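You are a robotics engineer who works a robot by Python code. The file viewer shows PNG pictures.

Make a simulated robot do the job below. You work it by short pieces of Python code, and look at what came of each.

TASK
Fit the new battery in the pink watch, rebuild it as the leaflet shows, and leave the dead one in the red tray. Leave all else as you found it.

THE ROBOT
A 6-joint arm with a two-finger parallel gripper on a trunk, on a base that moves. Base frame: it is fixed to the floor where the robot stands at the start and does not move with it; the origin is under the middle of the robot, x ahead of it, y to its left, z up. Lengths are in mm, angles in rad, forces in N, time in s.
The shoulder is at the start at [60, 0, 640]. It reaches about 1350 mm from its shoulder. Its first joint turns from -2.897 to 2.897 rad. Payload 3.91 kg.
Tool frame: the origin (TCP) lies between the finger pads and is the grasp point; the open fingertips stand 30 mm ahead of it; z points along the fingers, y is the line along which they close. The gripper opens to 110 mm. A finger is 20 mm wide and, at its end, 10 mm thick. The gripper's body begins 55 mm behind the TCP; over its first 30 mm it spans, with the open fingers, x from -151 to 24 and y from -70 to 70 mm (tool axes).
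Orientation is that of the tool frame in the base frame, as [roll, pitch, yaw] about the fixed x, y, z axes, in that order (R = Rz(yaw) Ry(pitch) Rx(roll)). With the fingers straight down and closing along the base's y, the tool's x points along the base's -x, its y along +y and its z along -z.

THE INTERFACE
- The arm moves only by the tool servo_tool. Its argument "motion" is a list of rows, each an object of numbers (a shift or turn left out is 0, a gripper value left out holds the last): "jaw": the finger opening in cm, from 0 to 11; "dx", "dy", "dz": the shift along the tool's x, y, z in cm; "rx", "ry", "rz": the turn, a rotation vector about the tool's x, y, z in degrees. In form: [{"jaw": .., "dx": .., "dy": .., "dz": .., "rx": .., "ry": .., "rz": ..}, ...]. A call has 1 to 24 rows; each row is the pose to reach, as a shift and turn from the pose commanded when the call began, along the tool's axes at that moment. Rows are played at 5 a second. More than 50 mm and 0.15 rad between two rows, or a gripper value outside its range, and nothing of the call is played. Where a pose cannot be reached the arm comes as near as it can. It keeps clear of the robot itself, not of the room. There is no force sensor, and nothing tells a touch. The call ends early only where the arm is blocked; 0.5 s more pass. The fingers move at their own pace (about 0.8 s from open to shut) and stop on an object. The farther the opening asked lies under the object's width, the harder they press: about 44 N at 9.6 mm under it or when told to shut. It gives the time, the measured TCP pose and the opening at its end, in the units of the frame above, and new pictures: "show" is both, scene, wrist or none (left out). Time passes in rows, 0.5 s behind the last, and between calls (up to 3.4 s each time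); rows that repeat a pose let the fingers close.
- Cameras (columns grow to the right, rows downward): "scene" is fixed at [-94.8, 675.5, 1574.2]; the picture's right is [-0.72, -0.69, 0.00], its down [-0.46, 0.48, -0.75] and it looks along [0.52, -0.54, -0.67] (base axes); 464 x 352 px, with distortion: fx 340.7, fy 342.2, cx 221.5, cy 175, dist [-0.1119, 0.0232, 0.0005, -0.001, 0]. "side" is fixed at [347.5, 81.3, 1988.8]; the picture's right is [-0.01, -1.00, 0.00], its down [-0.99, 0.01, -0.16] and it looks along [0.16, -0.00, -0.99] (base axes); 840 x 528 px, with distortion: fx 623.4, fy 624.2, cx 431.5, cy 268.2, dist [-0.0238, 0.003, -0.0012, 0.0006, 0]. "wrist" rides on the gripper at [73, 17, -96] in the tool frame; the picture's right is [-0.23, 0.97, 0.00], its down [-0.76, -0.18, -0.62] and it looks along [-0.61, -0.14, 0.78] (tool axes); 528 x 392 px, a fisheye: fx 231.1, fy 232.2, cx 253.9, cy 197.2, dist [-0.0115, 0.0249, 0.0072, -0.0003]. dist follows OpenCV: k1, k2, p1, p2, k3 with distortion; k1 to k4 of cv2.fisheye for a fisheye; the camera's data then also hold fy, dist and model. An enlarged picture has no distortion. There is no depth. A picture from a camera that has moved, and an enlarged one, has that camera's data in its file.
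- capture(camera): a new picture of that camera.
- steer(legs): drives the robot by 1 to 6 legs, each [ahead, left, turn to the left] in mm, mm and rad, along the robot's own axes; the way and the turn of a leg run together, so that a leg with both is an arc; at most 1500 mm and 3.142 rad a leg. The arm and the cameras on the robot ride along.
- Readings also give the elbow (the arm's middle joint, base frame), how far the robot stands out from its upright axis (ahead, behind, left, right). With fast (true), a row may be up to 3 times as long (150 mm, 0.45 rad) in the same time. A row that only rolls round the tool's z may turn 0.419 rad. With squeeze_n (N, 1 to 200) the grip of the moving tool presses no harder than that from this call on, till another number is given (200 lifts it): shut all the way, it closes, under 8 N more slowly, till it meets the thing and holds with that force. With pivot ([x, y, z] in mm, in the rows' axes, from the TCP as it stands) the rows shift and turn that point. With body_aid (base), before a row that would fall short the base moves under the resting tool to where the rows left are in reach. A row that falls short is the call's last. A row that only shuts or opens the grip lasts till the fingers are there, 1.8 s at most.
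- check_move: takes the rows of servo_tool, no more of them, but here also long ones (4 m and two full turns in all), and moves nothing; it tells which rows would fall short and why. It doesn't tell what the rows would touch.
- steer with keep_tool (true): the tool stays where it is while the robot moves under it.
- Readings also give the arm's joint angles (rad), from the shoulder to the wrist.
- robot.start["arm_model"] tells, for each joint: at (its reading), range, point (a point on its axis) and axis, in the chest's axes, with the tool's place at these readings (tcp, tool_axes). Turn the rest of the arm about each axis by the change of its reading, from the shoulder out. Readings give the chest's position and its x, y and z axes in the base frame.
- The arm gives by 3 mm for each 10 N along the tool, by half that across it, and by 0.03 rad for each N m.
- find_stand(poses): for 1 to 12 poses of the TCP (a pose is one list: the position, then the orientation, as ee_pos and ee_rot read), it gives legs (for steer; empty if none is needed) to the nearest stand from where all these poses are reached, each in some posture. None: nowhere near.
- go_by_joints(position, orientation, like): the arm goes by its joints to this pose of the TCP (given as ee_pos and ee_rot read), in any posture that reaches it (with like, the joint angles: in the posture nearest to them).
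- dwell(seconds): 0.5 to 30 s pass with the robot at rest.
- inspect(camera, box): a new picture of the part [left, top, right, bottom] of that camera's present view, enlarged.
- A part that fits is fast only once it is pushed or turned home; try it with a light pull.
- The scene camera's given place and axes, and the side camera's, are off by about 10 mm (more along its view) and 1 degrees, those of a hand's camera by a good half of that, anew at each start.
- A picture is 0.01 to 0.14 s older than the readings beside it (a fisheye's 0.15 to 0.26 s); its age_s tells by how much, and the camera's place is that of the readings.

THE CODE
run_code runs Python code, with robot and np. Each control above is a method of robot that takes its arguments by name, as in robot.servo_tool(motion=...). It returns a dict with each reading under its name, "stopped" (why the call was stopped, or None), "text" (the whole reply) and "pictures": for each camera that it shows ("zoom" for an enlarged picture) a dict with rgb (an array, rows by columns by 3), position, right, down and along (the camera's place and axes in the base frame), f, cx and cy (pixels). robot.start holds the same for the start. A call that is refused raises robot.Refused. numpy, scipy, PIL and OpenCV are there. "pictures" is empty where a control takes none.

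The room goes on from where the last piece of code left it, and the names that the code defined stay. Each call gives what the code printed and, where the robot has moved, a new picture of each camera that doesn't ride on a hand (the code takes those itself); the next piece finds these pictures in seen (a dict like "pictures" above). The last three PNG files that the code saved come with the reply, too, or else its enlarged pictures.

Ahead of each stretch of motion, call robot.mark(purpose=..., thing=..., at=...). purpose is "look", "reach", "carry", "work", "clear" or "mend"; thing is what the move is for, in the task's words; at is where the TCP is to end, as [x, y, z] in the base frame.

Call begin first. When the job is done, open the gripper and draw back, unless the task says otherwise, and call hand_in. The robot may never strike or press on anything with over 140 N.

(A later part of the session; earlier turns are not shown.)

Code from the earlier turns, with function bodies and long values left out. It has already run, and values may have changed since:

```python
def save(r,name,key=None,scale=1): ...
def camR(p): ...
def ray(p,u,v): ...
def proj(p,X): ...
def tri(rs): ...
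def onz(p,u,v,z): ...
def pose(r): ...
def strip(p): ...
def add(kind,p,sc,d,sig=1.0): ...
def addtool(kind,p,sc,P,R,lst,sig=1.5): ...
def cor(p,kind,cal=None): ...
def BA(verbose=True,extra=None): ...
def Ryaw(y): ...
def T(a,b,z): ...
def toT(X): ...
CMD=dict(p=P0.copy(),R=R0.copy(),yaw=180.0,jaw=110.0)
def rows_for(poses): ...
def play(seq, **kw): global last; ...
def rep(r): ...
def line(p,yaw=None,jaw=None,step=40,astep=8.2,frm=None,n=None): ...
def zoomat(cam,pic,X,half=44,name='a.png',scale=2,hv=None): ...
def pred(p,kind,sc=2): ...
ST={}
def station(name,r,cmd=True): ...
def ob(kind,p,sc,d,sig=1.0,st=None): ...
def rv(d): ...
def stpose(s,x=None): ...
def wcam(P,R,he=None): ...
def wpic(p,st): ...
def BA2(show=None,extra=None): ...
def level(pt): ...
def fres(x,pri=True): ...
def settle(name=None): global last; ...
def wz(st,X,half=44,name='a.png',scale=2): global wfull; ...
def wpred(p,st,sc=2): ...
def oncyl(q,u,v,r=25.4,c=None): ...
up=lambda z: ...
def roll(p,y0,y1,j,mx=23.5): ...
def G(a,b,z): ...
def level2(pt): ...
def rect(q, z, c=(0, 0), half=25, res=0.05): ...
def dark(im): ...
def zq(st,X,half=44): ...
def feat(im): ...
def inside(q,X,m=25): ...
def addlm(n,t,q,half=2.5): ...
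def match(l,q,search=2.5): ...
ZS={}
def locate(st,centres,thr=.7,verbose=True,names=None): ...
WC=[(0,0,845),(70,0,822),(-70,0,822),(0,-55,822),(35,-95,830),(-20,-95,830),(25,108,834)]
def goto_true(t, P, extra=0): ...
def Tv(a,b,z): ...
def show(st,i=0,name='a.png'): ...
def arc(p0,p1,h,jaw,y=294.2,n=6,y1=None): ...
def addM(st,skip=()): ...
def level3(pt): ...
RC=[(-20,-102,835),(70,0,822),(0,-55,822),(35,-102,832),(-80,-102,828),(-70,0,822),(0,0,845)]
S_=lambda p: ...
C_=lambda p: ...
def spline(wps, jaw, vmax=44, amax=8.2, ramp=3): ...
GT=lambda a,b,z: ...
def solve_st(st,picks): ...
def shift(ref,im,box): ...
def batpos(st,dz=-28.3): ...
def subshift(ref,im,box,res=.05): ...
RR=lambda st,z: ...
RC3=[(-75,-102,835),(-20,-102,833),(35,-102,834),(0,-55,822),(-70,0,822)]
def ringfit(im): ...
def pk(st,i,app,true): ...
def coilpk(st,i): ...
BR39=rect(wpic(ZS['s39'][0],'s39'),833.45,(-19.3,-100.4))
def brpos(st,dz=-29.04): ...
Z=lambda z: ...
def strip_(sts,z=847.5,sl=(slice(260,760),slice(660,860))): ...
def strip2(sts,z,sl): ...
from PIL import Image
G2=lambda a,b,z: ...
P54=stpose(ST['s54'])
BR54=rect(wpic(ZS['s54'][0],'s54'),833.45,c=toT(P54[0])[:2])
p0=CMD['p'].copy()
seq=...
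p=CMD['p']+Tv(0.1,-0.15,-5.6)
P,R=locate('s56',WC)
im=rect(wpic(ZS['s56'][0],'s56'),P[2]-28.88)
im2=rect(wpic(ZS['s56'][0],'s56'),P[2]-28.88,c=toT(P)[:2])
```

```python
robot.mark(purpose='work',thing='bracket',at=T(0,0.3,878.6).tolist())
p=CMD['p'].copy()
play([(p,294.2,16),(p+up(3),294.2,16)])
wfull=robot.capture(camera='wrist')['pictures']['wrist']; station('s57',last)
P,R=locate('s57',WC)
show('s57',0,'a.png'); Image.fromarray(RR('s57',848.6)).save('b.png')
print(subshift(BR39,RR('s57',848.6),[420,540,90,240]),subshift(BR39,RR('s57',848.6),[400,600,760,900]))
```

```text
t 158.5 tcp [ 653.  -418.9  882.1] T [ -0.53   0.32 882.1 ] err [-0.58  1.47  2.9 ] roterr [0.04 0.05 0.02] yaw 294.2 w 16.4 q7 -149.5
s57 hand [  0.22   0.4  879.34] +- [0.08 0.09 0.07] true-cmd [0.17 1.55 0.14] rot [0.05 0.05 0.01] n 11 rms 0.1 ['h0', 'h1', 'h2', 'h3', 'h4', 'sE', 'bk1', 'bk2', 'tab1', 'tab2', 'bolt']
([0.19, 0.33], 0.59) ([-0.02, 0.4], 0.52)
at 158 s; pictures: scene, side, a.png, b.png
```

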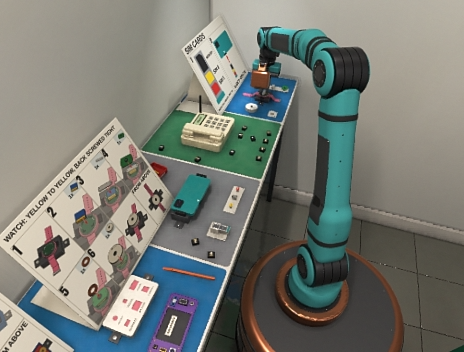

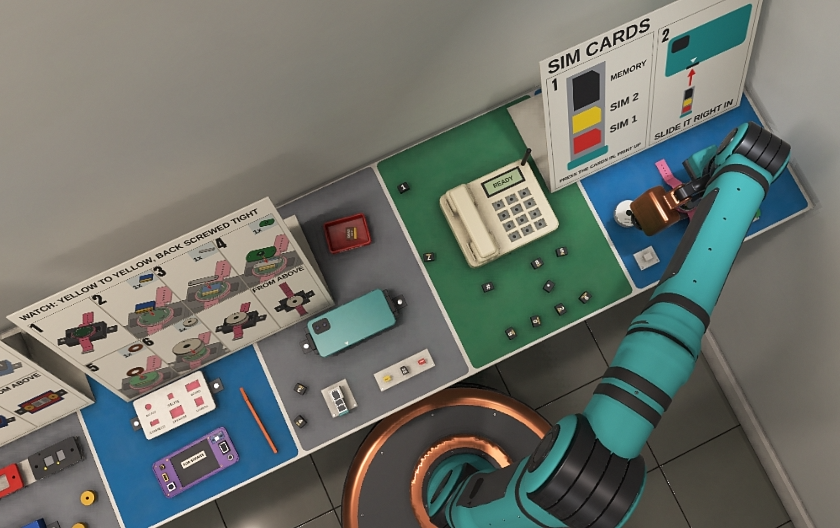

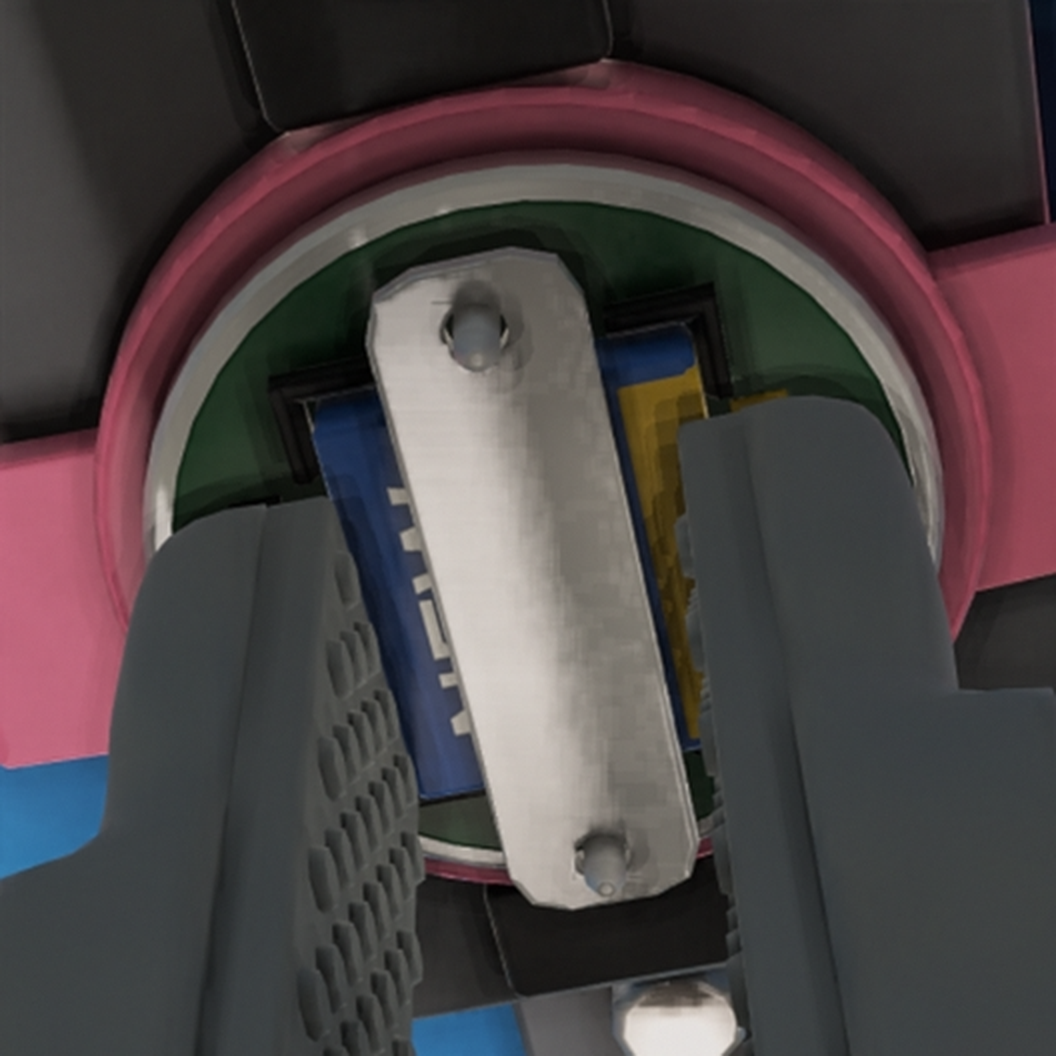

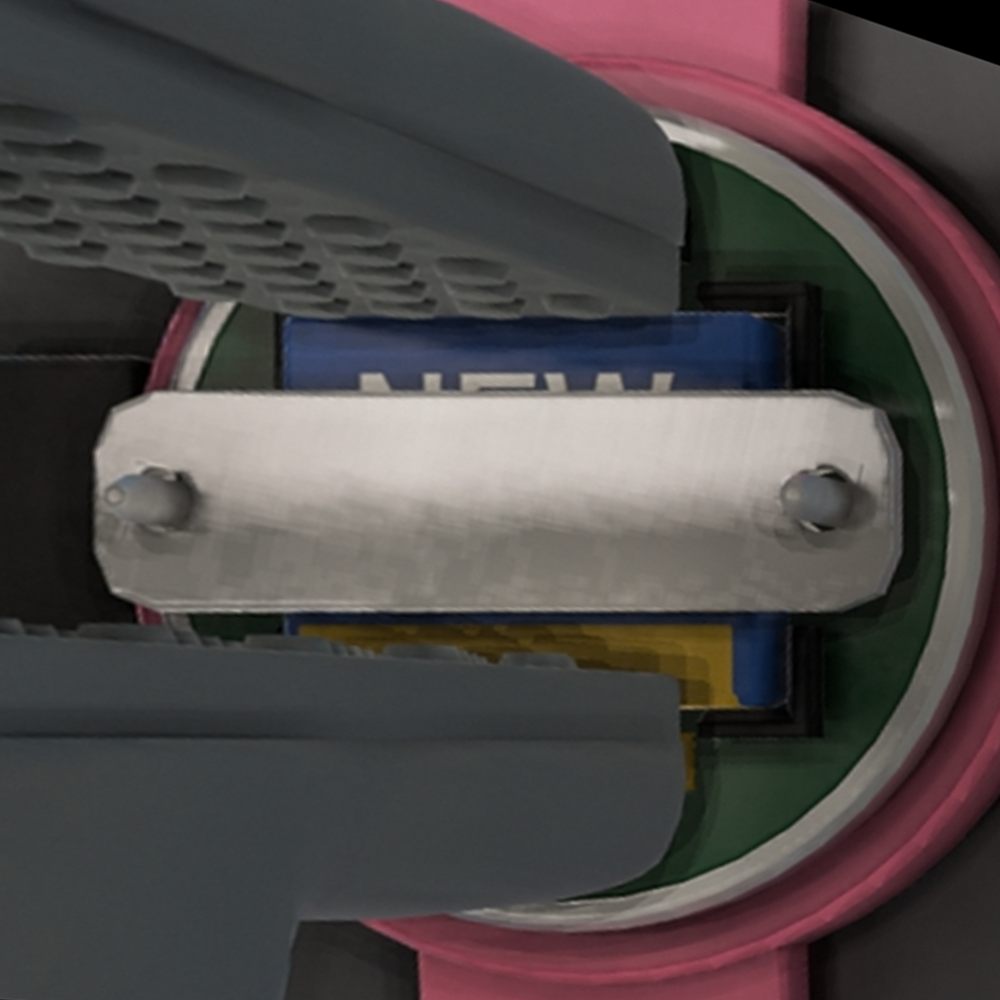

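```python
p=CMD['p']+up(-3)+Tv(0,-0.2,0)
play([(p+up(3),294.2,2),(p+up(0.5),294.2,2),(p+up(-2),294.2,2),(p+up(-3.8),294.2,2),(p+up(-3.8),294.2,2),(p+up(-1),294.2,2),(p+up(3),294.2,2),(p+up(7),294.2,20),(p+up(9),294.2,35)],squeeze_n=15)
wfull=robot.capture(camera='wrist')['pictures']['wrist']; station('s58',last)
ST['s58']['x']=np.zeros(6)
P,R=locate('s58',WC)
show('s58',0,'a.png'); Image.fromarray(RR('s58',848.6)).save('b.png')
print(subshift(BR39,RR('s58',848.6),[420,540,90,240]),subshift(BR39,RR('s58',848.6),[400,600,760,900]))
```

```text
t 161.3 tcp [ 652.6 -419.4  887.8] T [ -1.1    0.03 887.8 ] err [-1.15  1.38  2.6 ] roterr [0.04 0.05 0.02] yaw 294.2 w 35.4 q7 -149.5
s58 hand [ -0.63   0.16 884.86] +- [0.07 0.08 0.07] true-cmd [-0.68  1.51 -0.34] rot [0.07 0.02 0.03] n 13 rms 0.13 ['h0', 'h1', 'h2', 'h3', 'h4', 'sE', 'bk1', 'bk2', 'tab1', 'tab2', 'bolt', 'ymR', 'ymL']
([0.01, -0.12], 0.67) ([-0.15, -0.01], 0.54)
at 161 s; pictures: scene, side, a.png, b.png
```

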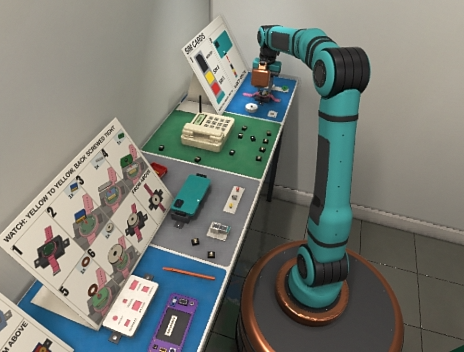

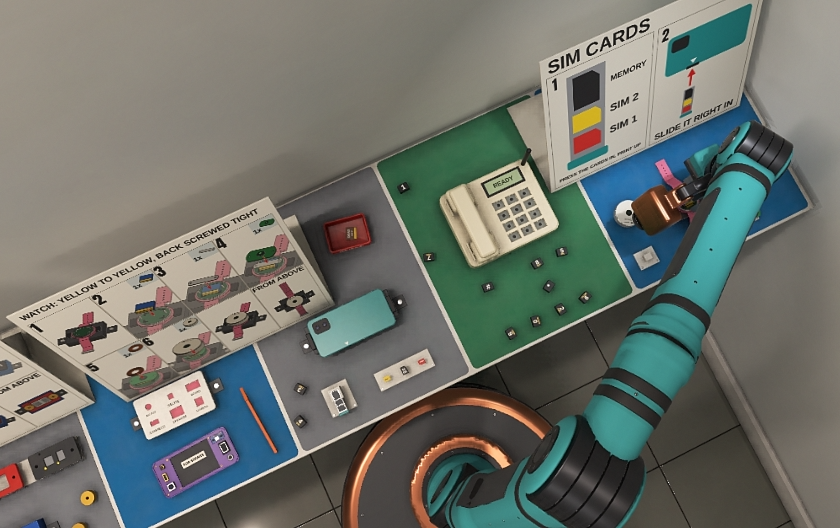

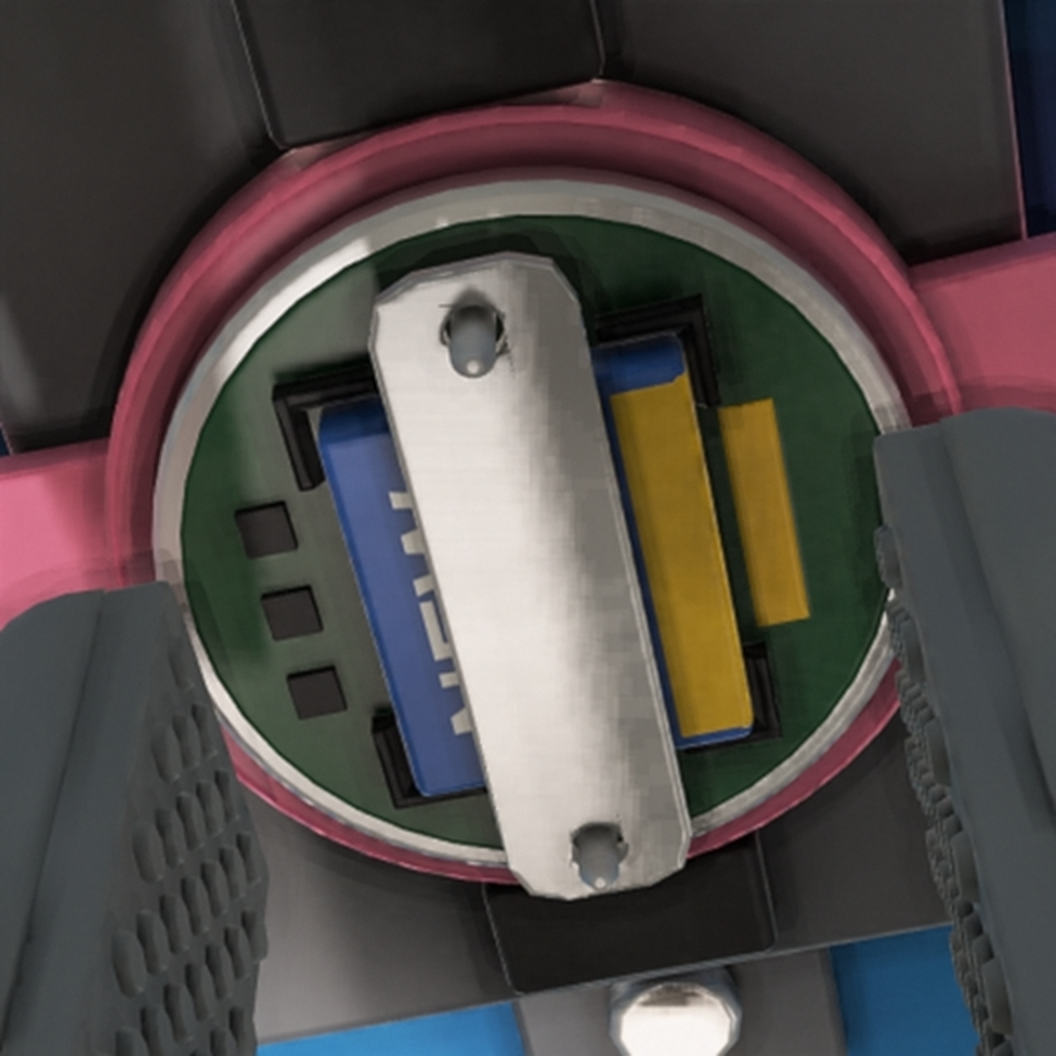

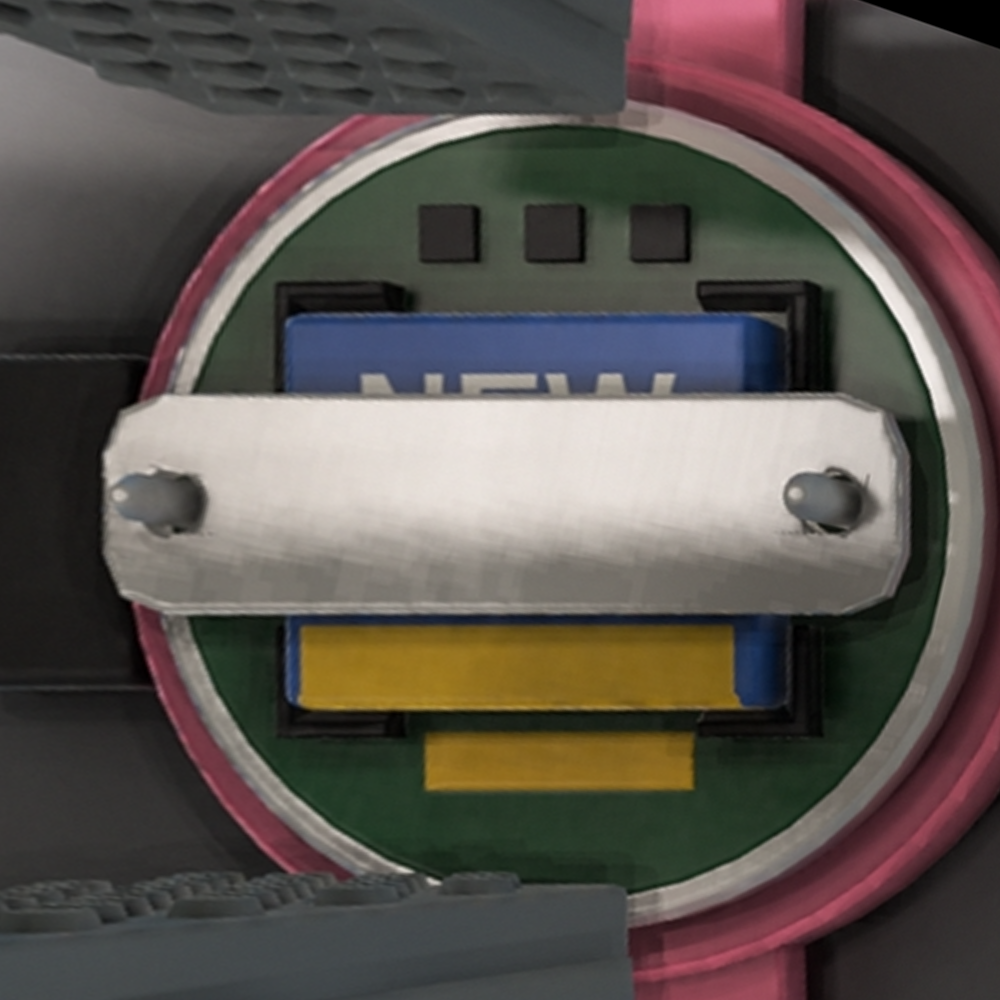

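```python
robot.mark(purpose='reach',thing='green board',at=T(-75.1,-101.9,861).tolist())
p0=CMD['p'].copy()
seq=spline([(p0,294.2),(G(-9,-12,891),294.2),(G(-40,-55,891),294.2),(G(-72,-98,878),294.2),(G(-75.1,-101.9,866),294.2)],35,vmax=34,ramp=3)
play(seq)
wfull=settle('s59')
P,R=locate('s59',RC3,names=['bdH','bdH2','bdD','plc','coil2','h0','h1','h2','h3','h4','sE','bk1','bk2','tab1','tab2','bolt','sc1','sc2'])
show('s59',0,'a.png')
Image.fromarray(rect(wpic(ZS['s59'][0],'s59'),833.6,c=(-75,-102))).save('b.png')
```

```text
t 163.1 tcp [ 625.6 -543.   867.5] T [ -76.39 -101.64  867.5 ] err [-1.39  1.66  3.7 ] roterr [ 0.19 -0.01  0.02] yaw 294.2 w 35.4 q7 -158.1
t 163.6 tcp [ 625.5 -543.   867.5] T [ -76.48 -101.6   867.5 ] err [-1.48  1.7   3.7 ] roterr [0.04 0.05 0.02] yaw 294.2 w 35.4 q7 -158.1
s59 hand [ -75.71 -101.69  865.56] +- [0.08 0.12 0.3 ] true-cmd [-0.71  1.61  1.76] rot [ 0.23 -0.05 -0.02] n 5 rms 1.19 ['h0', 'bk1', 'bdH', 'bdD', 'plc']
at 164 s; pictures: scene, side, a.png, b.png
```

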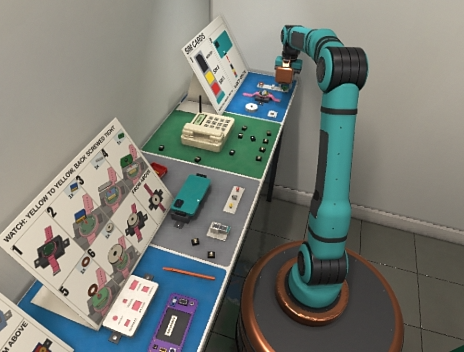

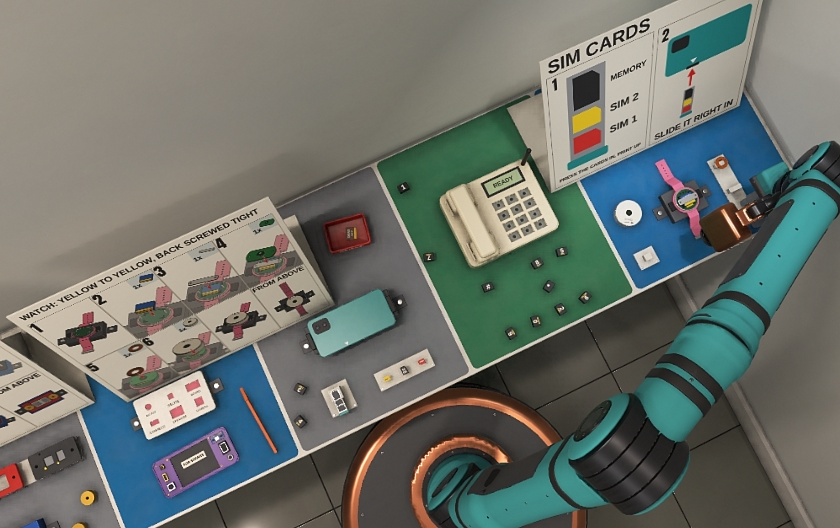

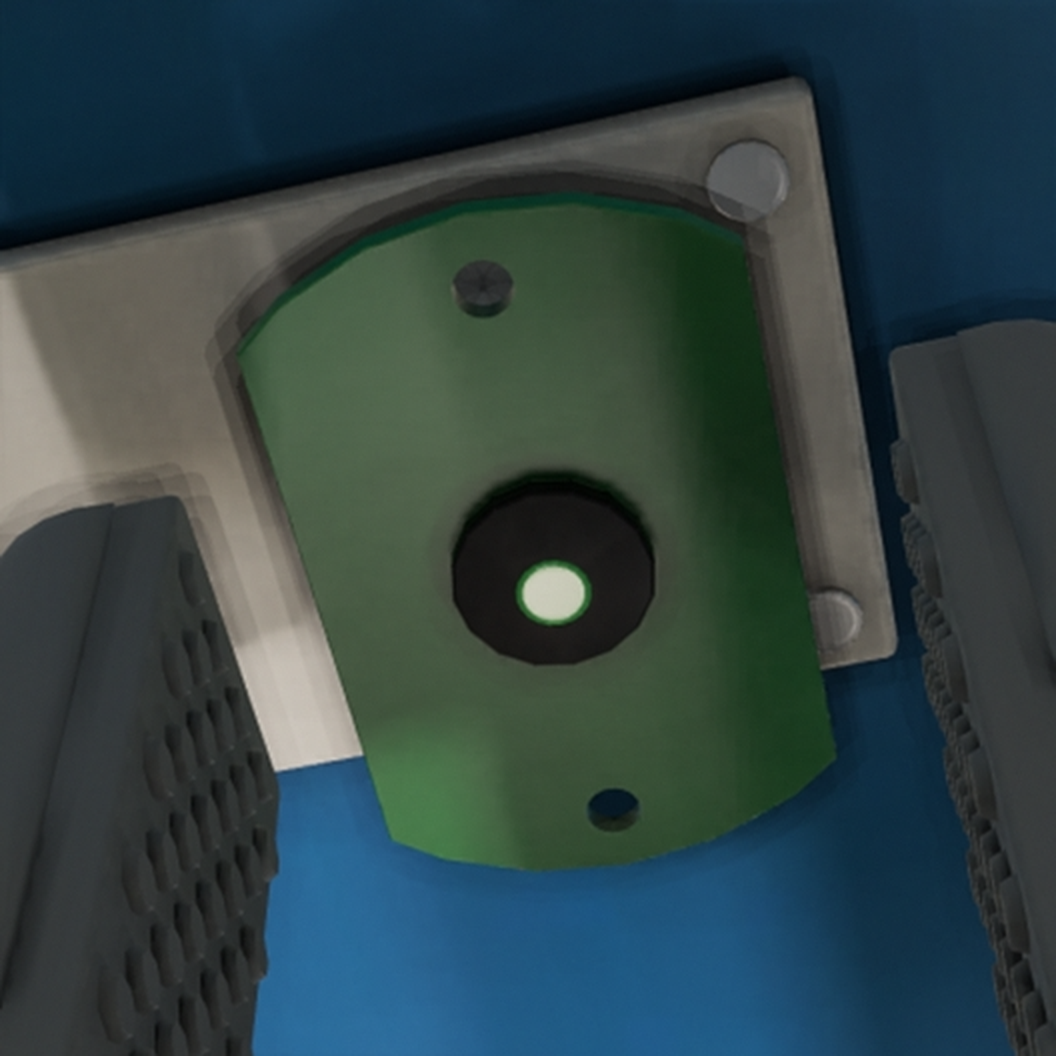

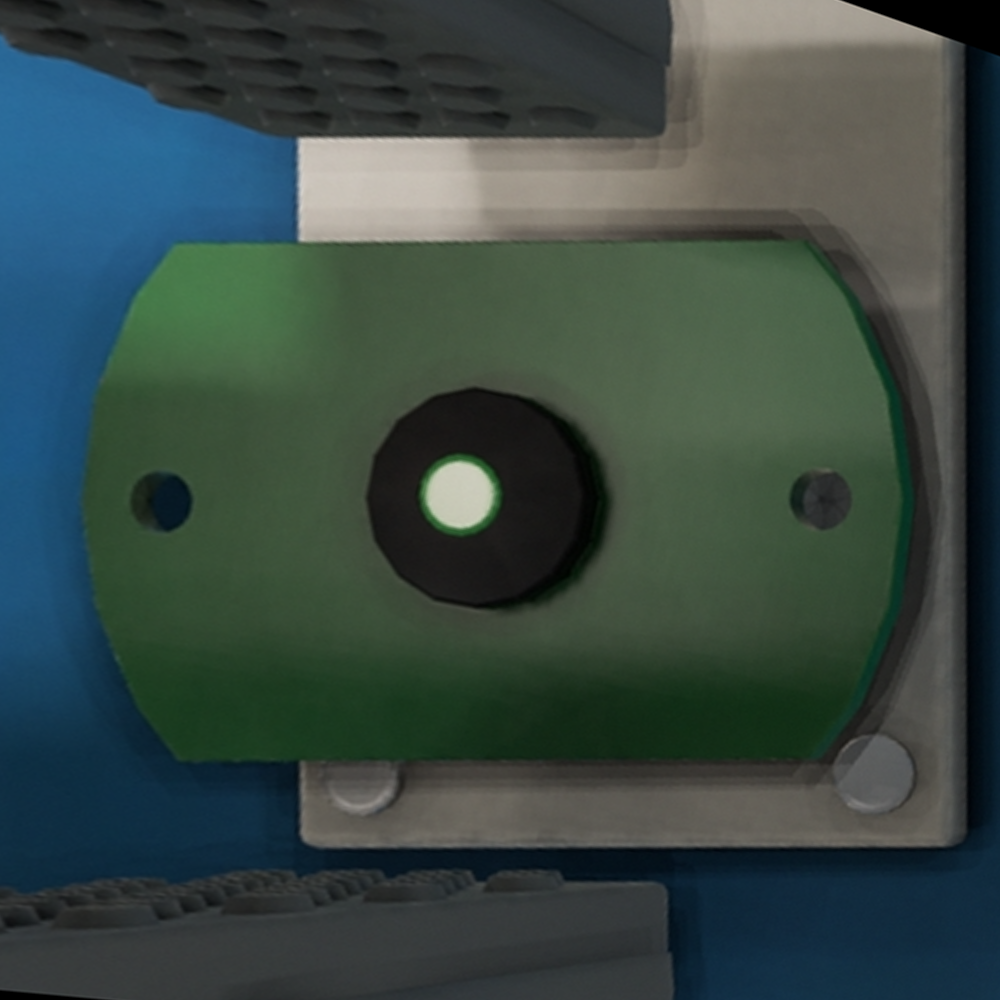

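```python
p=CMD['p']+Tv(0.5,0.25,-4.9)
play([(p+up(1.8),294.2,35),(p,294.2,31),(p,294.2,31)])
play([(p,294.2,0)],squeeze_n=7)
wfull=settle('s60')
P,R=locate('s60',RC3+[(-85,-110,824)],names=['plc','coil2','h0','h1','h2','h3','h4','sE','bk1','bk2','tab1','tab2','bolt','sc1','sc2'])
show('s60',0,'a.png')
Image.fromarray(rect(wpic(ZS['s60'][0],'s60'),833.6,c=toT(P)[:2])).save('b.png')
```

```text
t 164.3 tcp [ 628.2 -543.7  862.4] T [ -74.3  -103.34  862.4 ] err [ 0.2  -0.29  3.5 ] roterr [0.14 0.1  0.02] yaw 294.2 w 32.2 q7 -158.0
t 165.7 tcp [ 627.9 -543.2  862.3] T [ -74.37 -102.76  862.3 ] err [0.13 0.29 3.4 ] roterr [-0.01  0.03  0.02] yaw 294.2 w 25.4 q7 -158.0
t 166.2 tcp [ 627.  -542.7  860.8] T [ -74.99 -101.94  860.8 ] err [-0.49  1.11  1.9 ] roterr [-0.01  0.03  0.02] yaw 294.2 w 25.4 q7 -158.0
s60 hand [ -74.13 -101.62  860.56] +- [0.12 0.11 0.32] true-cmd [0.37 1.43 1.66] rot [0.   0.03 0.07] n 5 rms 0.07 ['h0', 'h1', 'h2', 'h3', 'plc']
at 166 s; pictures: scene, side, a.png, b.png
```

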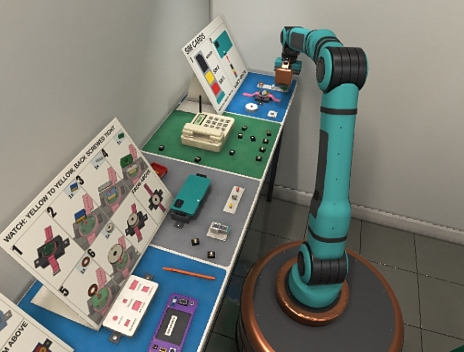

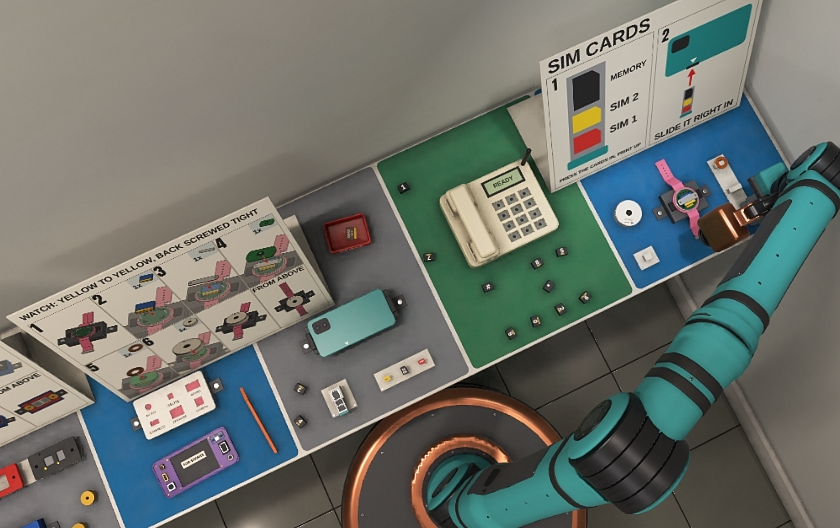

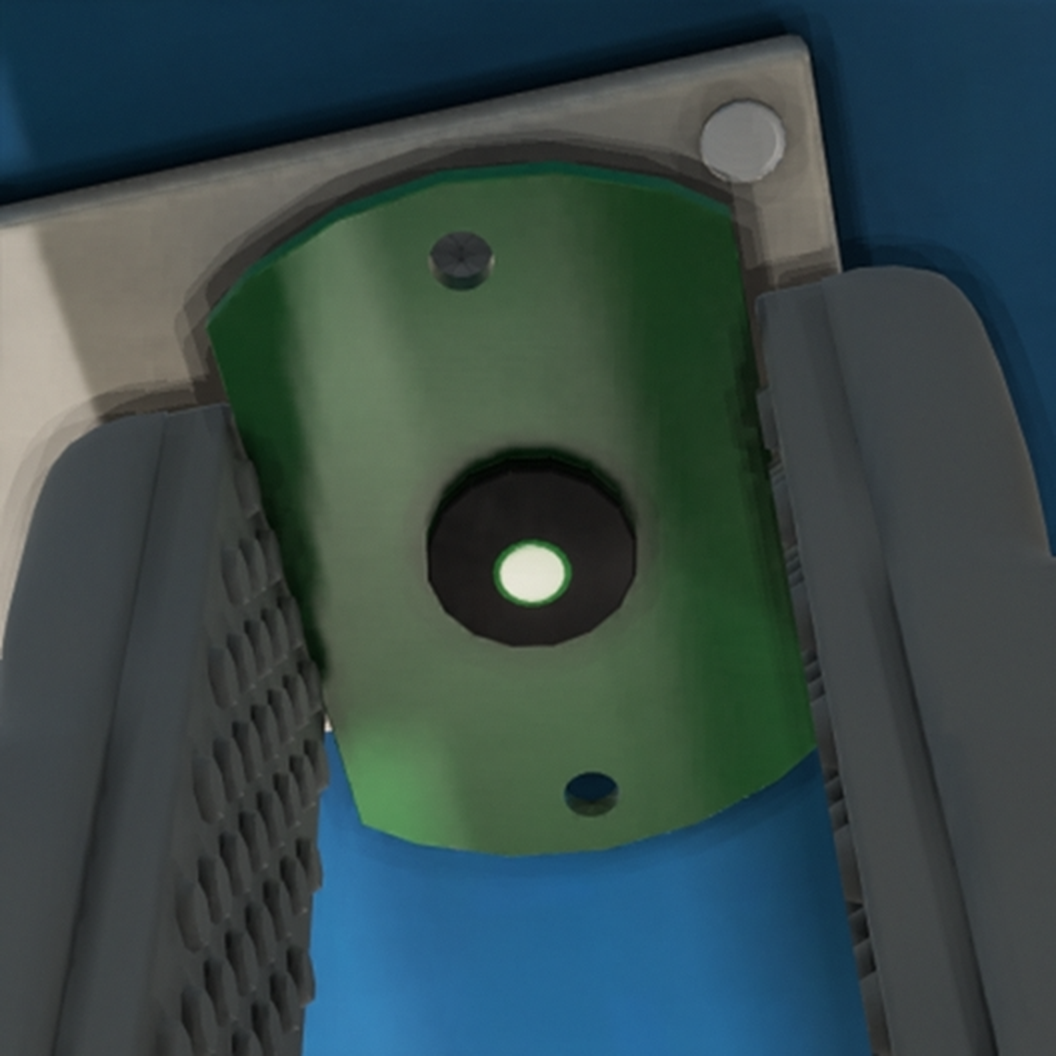

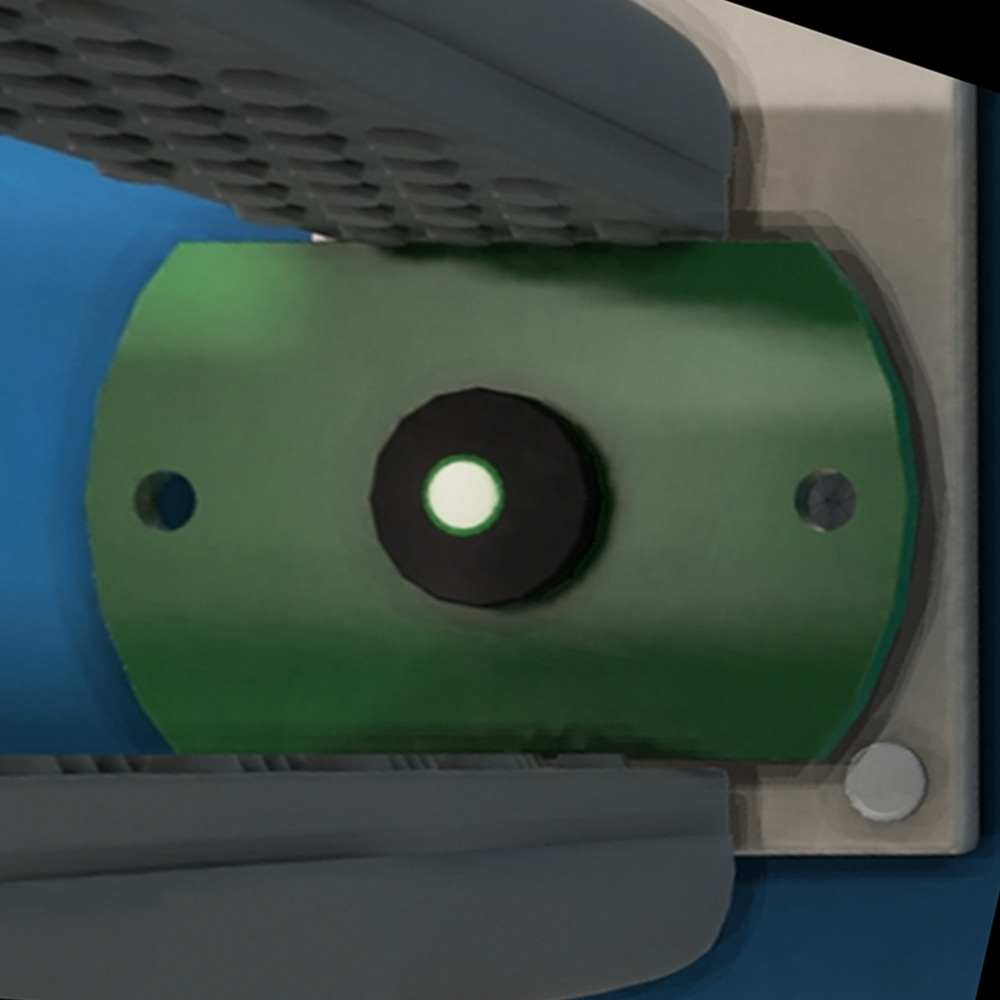

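```python
robot.mark(purpose='carry',thing='green board',at=T(-0.08,-0.1,876.8).tolist())
P60=stpose(ST['s60']); BD60=rect(wpic(ZS['s60'][0],'s60'),833.6,c=toT(P60[0])[:2])
p0=CMD['p'].copy()
seq=[(p0+up(2),294.2,0),(p0+up(7),294.2,0)]
seq+=spline([(p0+up(7),294.2),(G(-69,-94,882),294.2),(G(-36,-48,896),294.2),(G(-3,-4,892),294.2),(G(-0.08,-0.25,882.5),294.2)],0,vmax=34,ramp=3)
play(seq,squeeze_n=20)
wfull=settle('s61')
P,R=locate('s61',WC)
show('s61',0,'a.png')
im=rect(wpic(ZS['s61'][0],'s61'),P[2]-26.96); Image.fromarray(im).save('b.png')
im2=rect(wpic(ZS['s61'][0],'s61'),P[2]-26.96,c=toT(P)[:2])
print('in hand vs s60',subshift(BD60,im2,[440,560,70,230]),subshift(BD60,im2,[440,560,770,880]),subshift(BD60,im2,[370,630,350,630]))
```

```text
t 168.5 tcp [ 654.3 -417.7  883.7] T [  1.15   0.89 883.7 ] err [1.13 2.54 3.4 ] roterr [0.04 0.05 0.02] yaw 294.2 w 25.4 q7 -149.3
t 169.0 tcp [ 654.4 -417.8  883.7] T [  1.2    0.75 883.7 ] err [1.18 2.4  3.4 ] roterr [0.04 0.05 0.02] yaw 294.2 w 25.4 q7 -149.4
s61 hand [  1.13   1.19 882.04] +- [0.07 0.08 0.07] true-cmd [1.11 2.84 1.74] rot [ 0.05  0.04 -0.01] n 12 rms 0.16 ['h0', 'h1', 'h2', 'h3', 'h4', 'sE', 'bk1', 'bk2', 'tab1', 'tab2', 'bolt', 'ymR']
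in hand vs s60 ([0.0, 0.06], 0.67) ([0.04, 0.1], 0.19) ([-0.03, 0.02], 0.82)
at 169 s; pictures: scene, side, a.png, b.png
```

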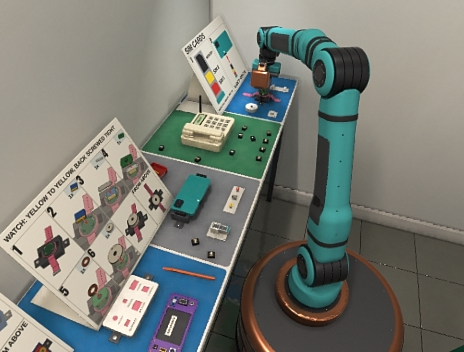

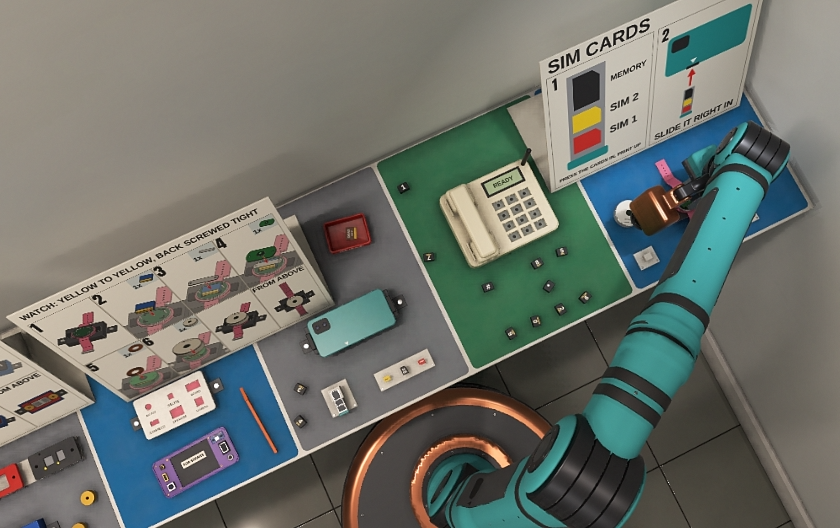

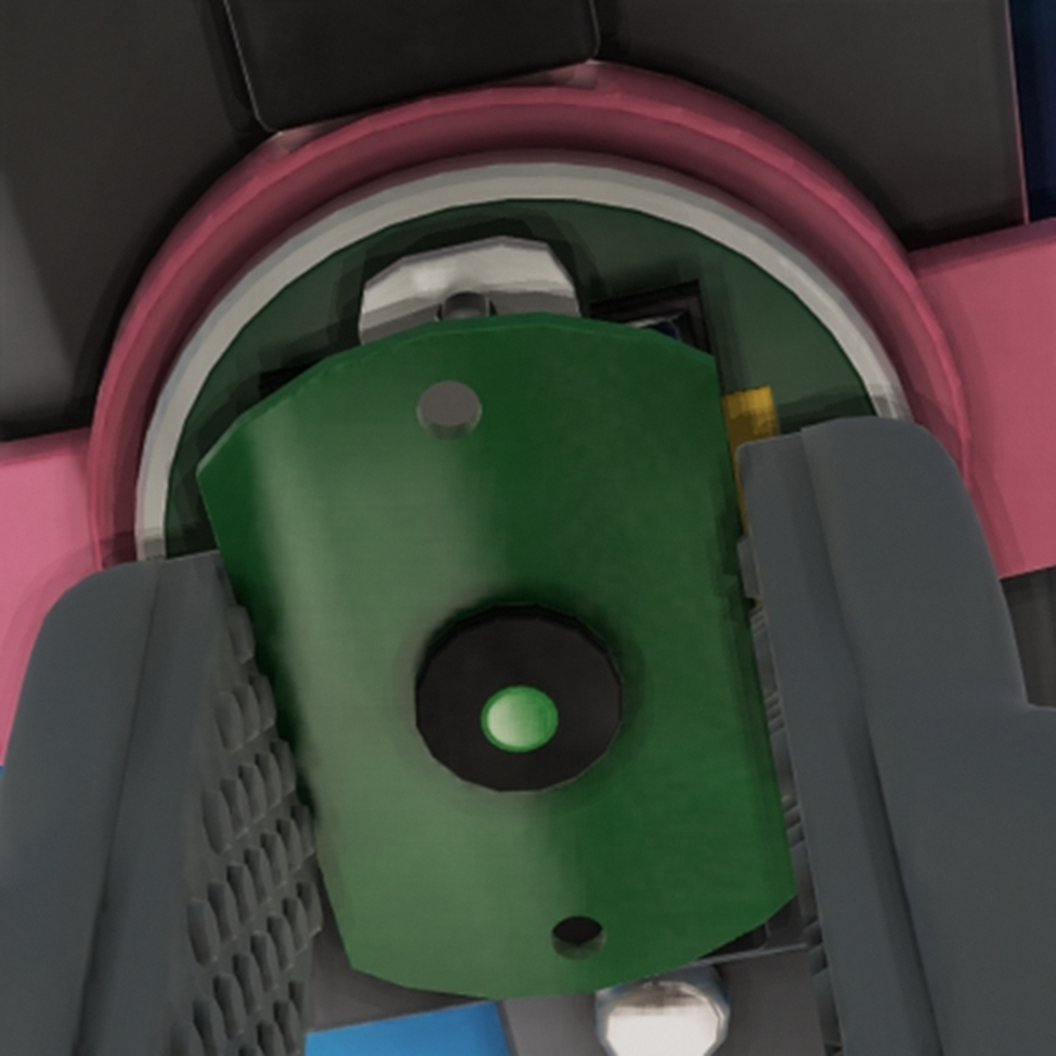

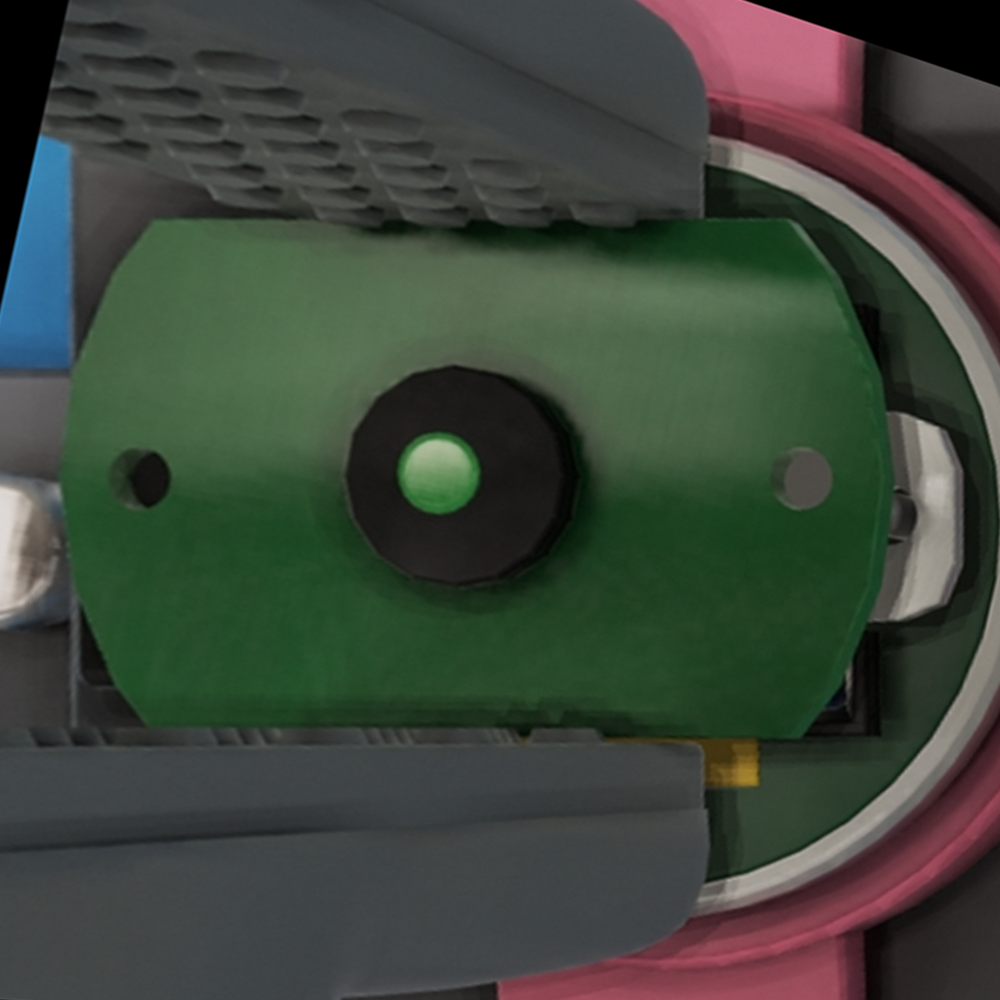

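```python
p=CMD['p']+Tv(-0.9,-1.0,-1.2)
play([(p,294.2,0)])
wfull=settle('s62')
P,R=locate('s62',WC)
show('s62',0,'a.png')
im=rect(wpic(ZS['s62'][0],'s62'),P[2]-26.96); Image.fromarray(im).save('b.png')
```

```text
t 169.6 tcp [ 654.8 -419.8  880. ] T [  0.75  -1.23 880.  ] err [1.63 1.42 0.9 ] roterr [0.04 0.05 0.02] yaw 294.2 w 25.4 q7 -149.6
t 170.1 tcp [ 654.7 -419.7  880.1] T [  0.7  -1.1 880.1] err [1.58 1.55 1.  ] roterr [0.04 0.05 0.02] yaw 294.2 w 25.4 q7 -149.5
s62 hand [ -0.3   -0.72 880.41] +- [0.08 0.09 0.07] true-cmd [0.58 1.93 1.31] rot [ 0.05  0.07 -0.01] n 11 rms 0.09 ['h0', 'h1', 'h2', 'h3', 'h4', 'sE', 'bk1', 'bk2', 'tab1', 'tab2', 'bolt']
at 170 s; pictures: scene, side, a.png, b.png
```

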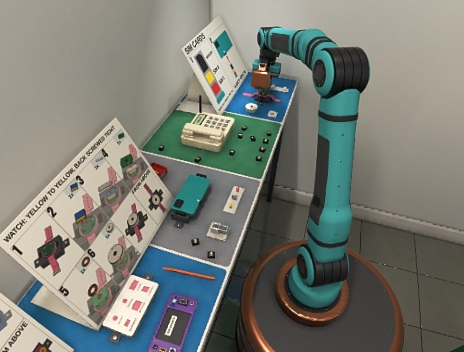

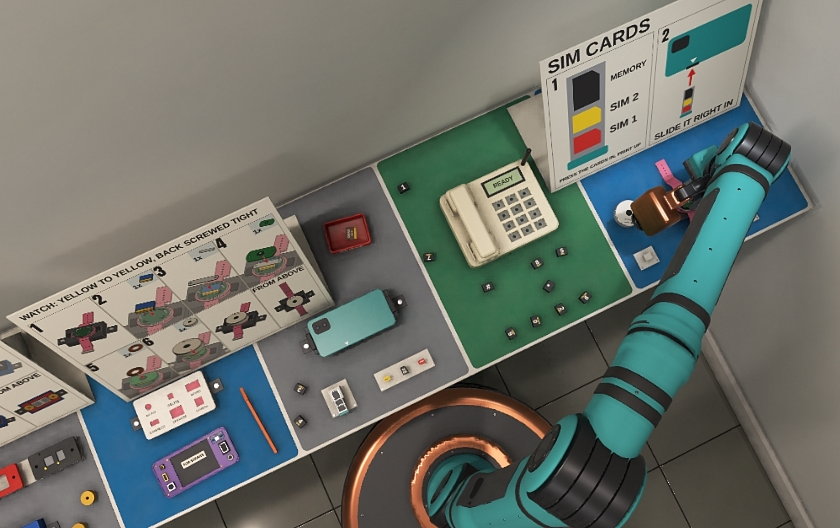

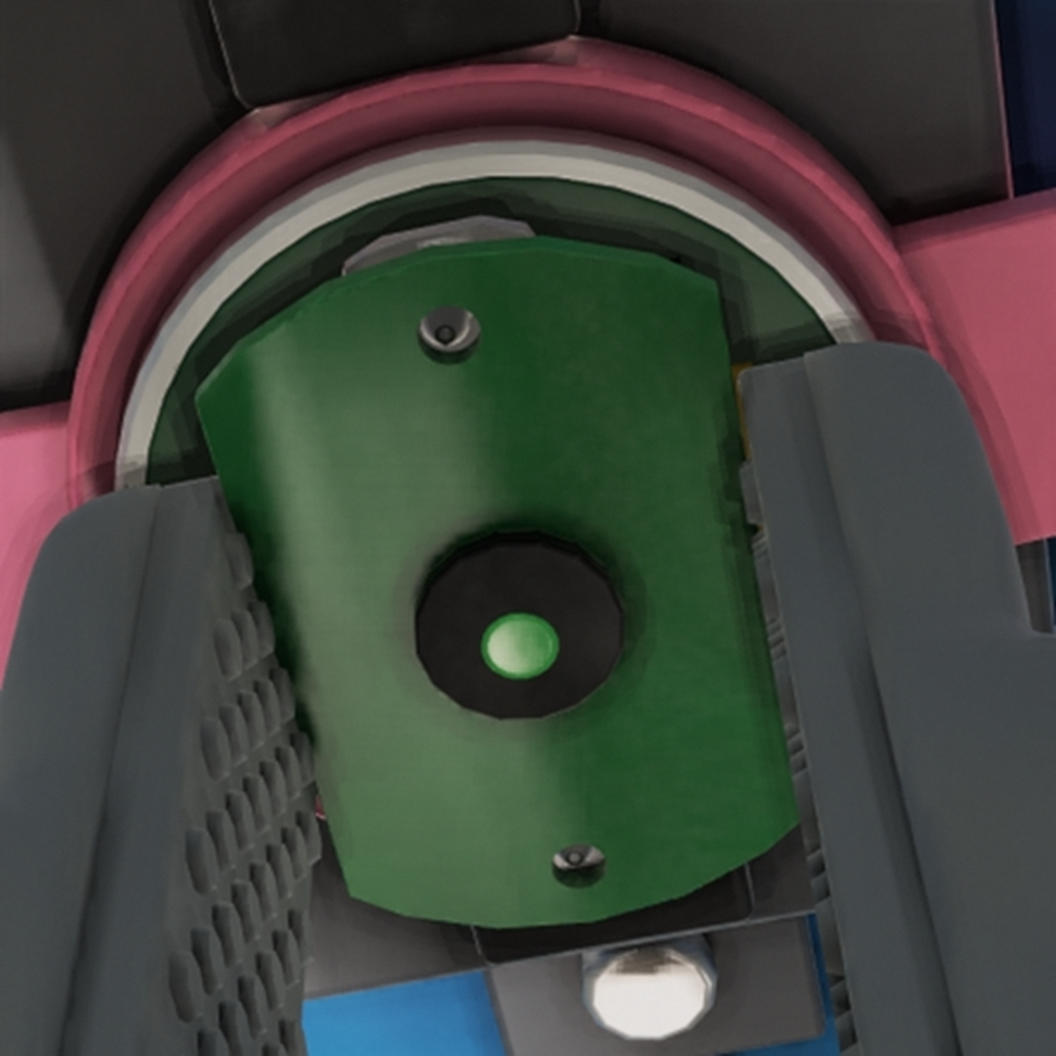

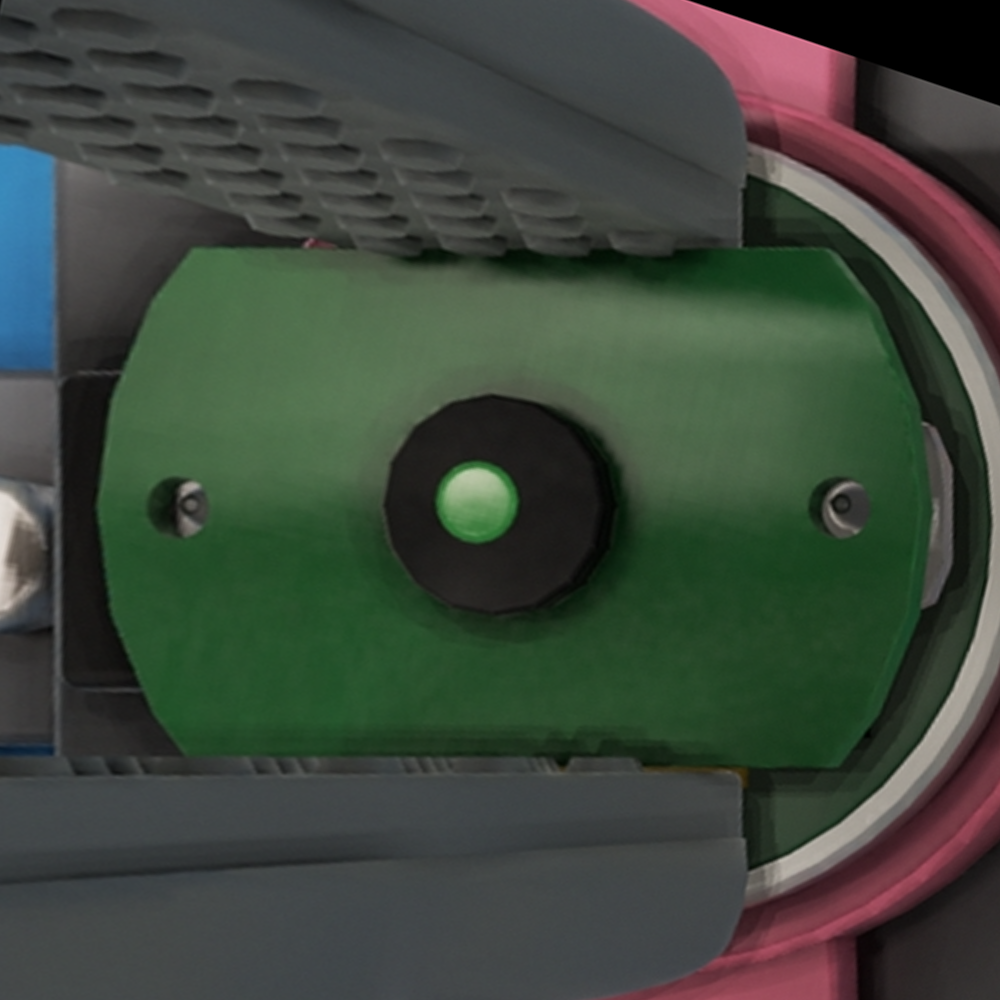

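```python
p=CMD['p']+Tv(0.45,0.75,-4.0)
play([(p+up(3.4),294.2,0),(p+up(2),294.2,0),(p+up(0.8),294.2,0),(p,294.2,0)])
wfull=settle('s63')
P,R=locate('s63',WC)
show('s63',0,'a.png')
im=rect(wpic(ZS['s63'][0],'s63'),P[2]-26.96); Image.fromarray(im).save('b.png')
im2=rect(wpic(ZS['s63'][0],'s63'),P[2]-26.96,c=toT(P)[:2])
print('in hand vs s60',subshift(BD60,im2,[370,630,350,630]))
```

```text
t 171.1 tcp [ 653.1 -420.8  878.5] T [ -1.21  -1.45 878.5 ] err [-0.78  0.45  3.4 ] roterr [ 0.09 -0.06  0.08] yaw 294.2 w 25.4 q7 -149.6
t 171.6 tcp [ 653.  -420.8  878.5] T [ -1.3   -1.41 878.5 ] err [-0.87  0.49  3.4 ] roterr [ 0.22 -0.06  0.08] yaw 294.2 w 25.4 q7 -149.7
s63 hand [ -0.47  -0.29 877.67] +- [0.08 0.09 0.07] true-cmd [-0.04  1.61  2.57] rot [ 0.15 -0.1   0.05] n 11 rms 0.14 ['h0', 'h1', 'h2', 'h3', 'h4', 'sE', 'bk1', 'bk2', 'tab1', 'tab2', 'bolt']
in hand vs s60 ([0.07, 0.06], 0.86)
at 172 s; pictures: scene, side, a.png, b.png
```

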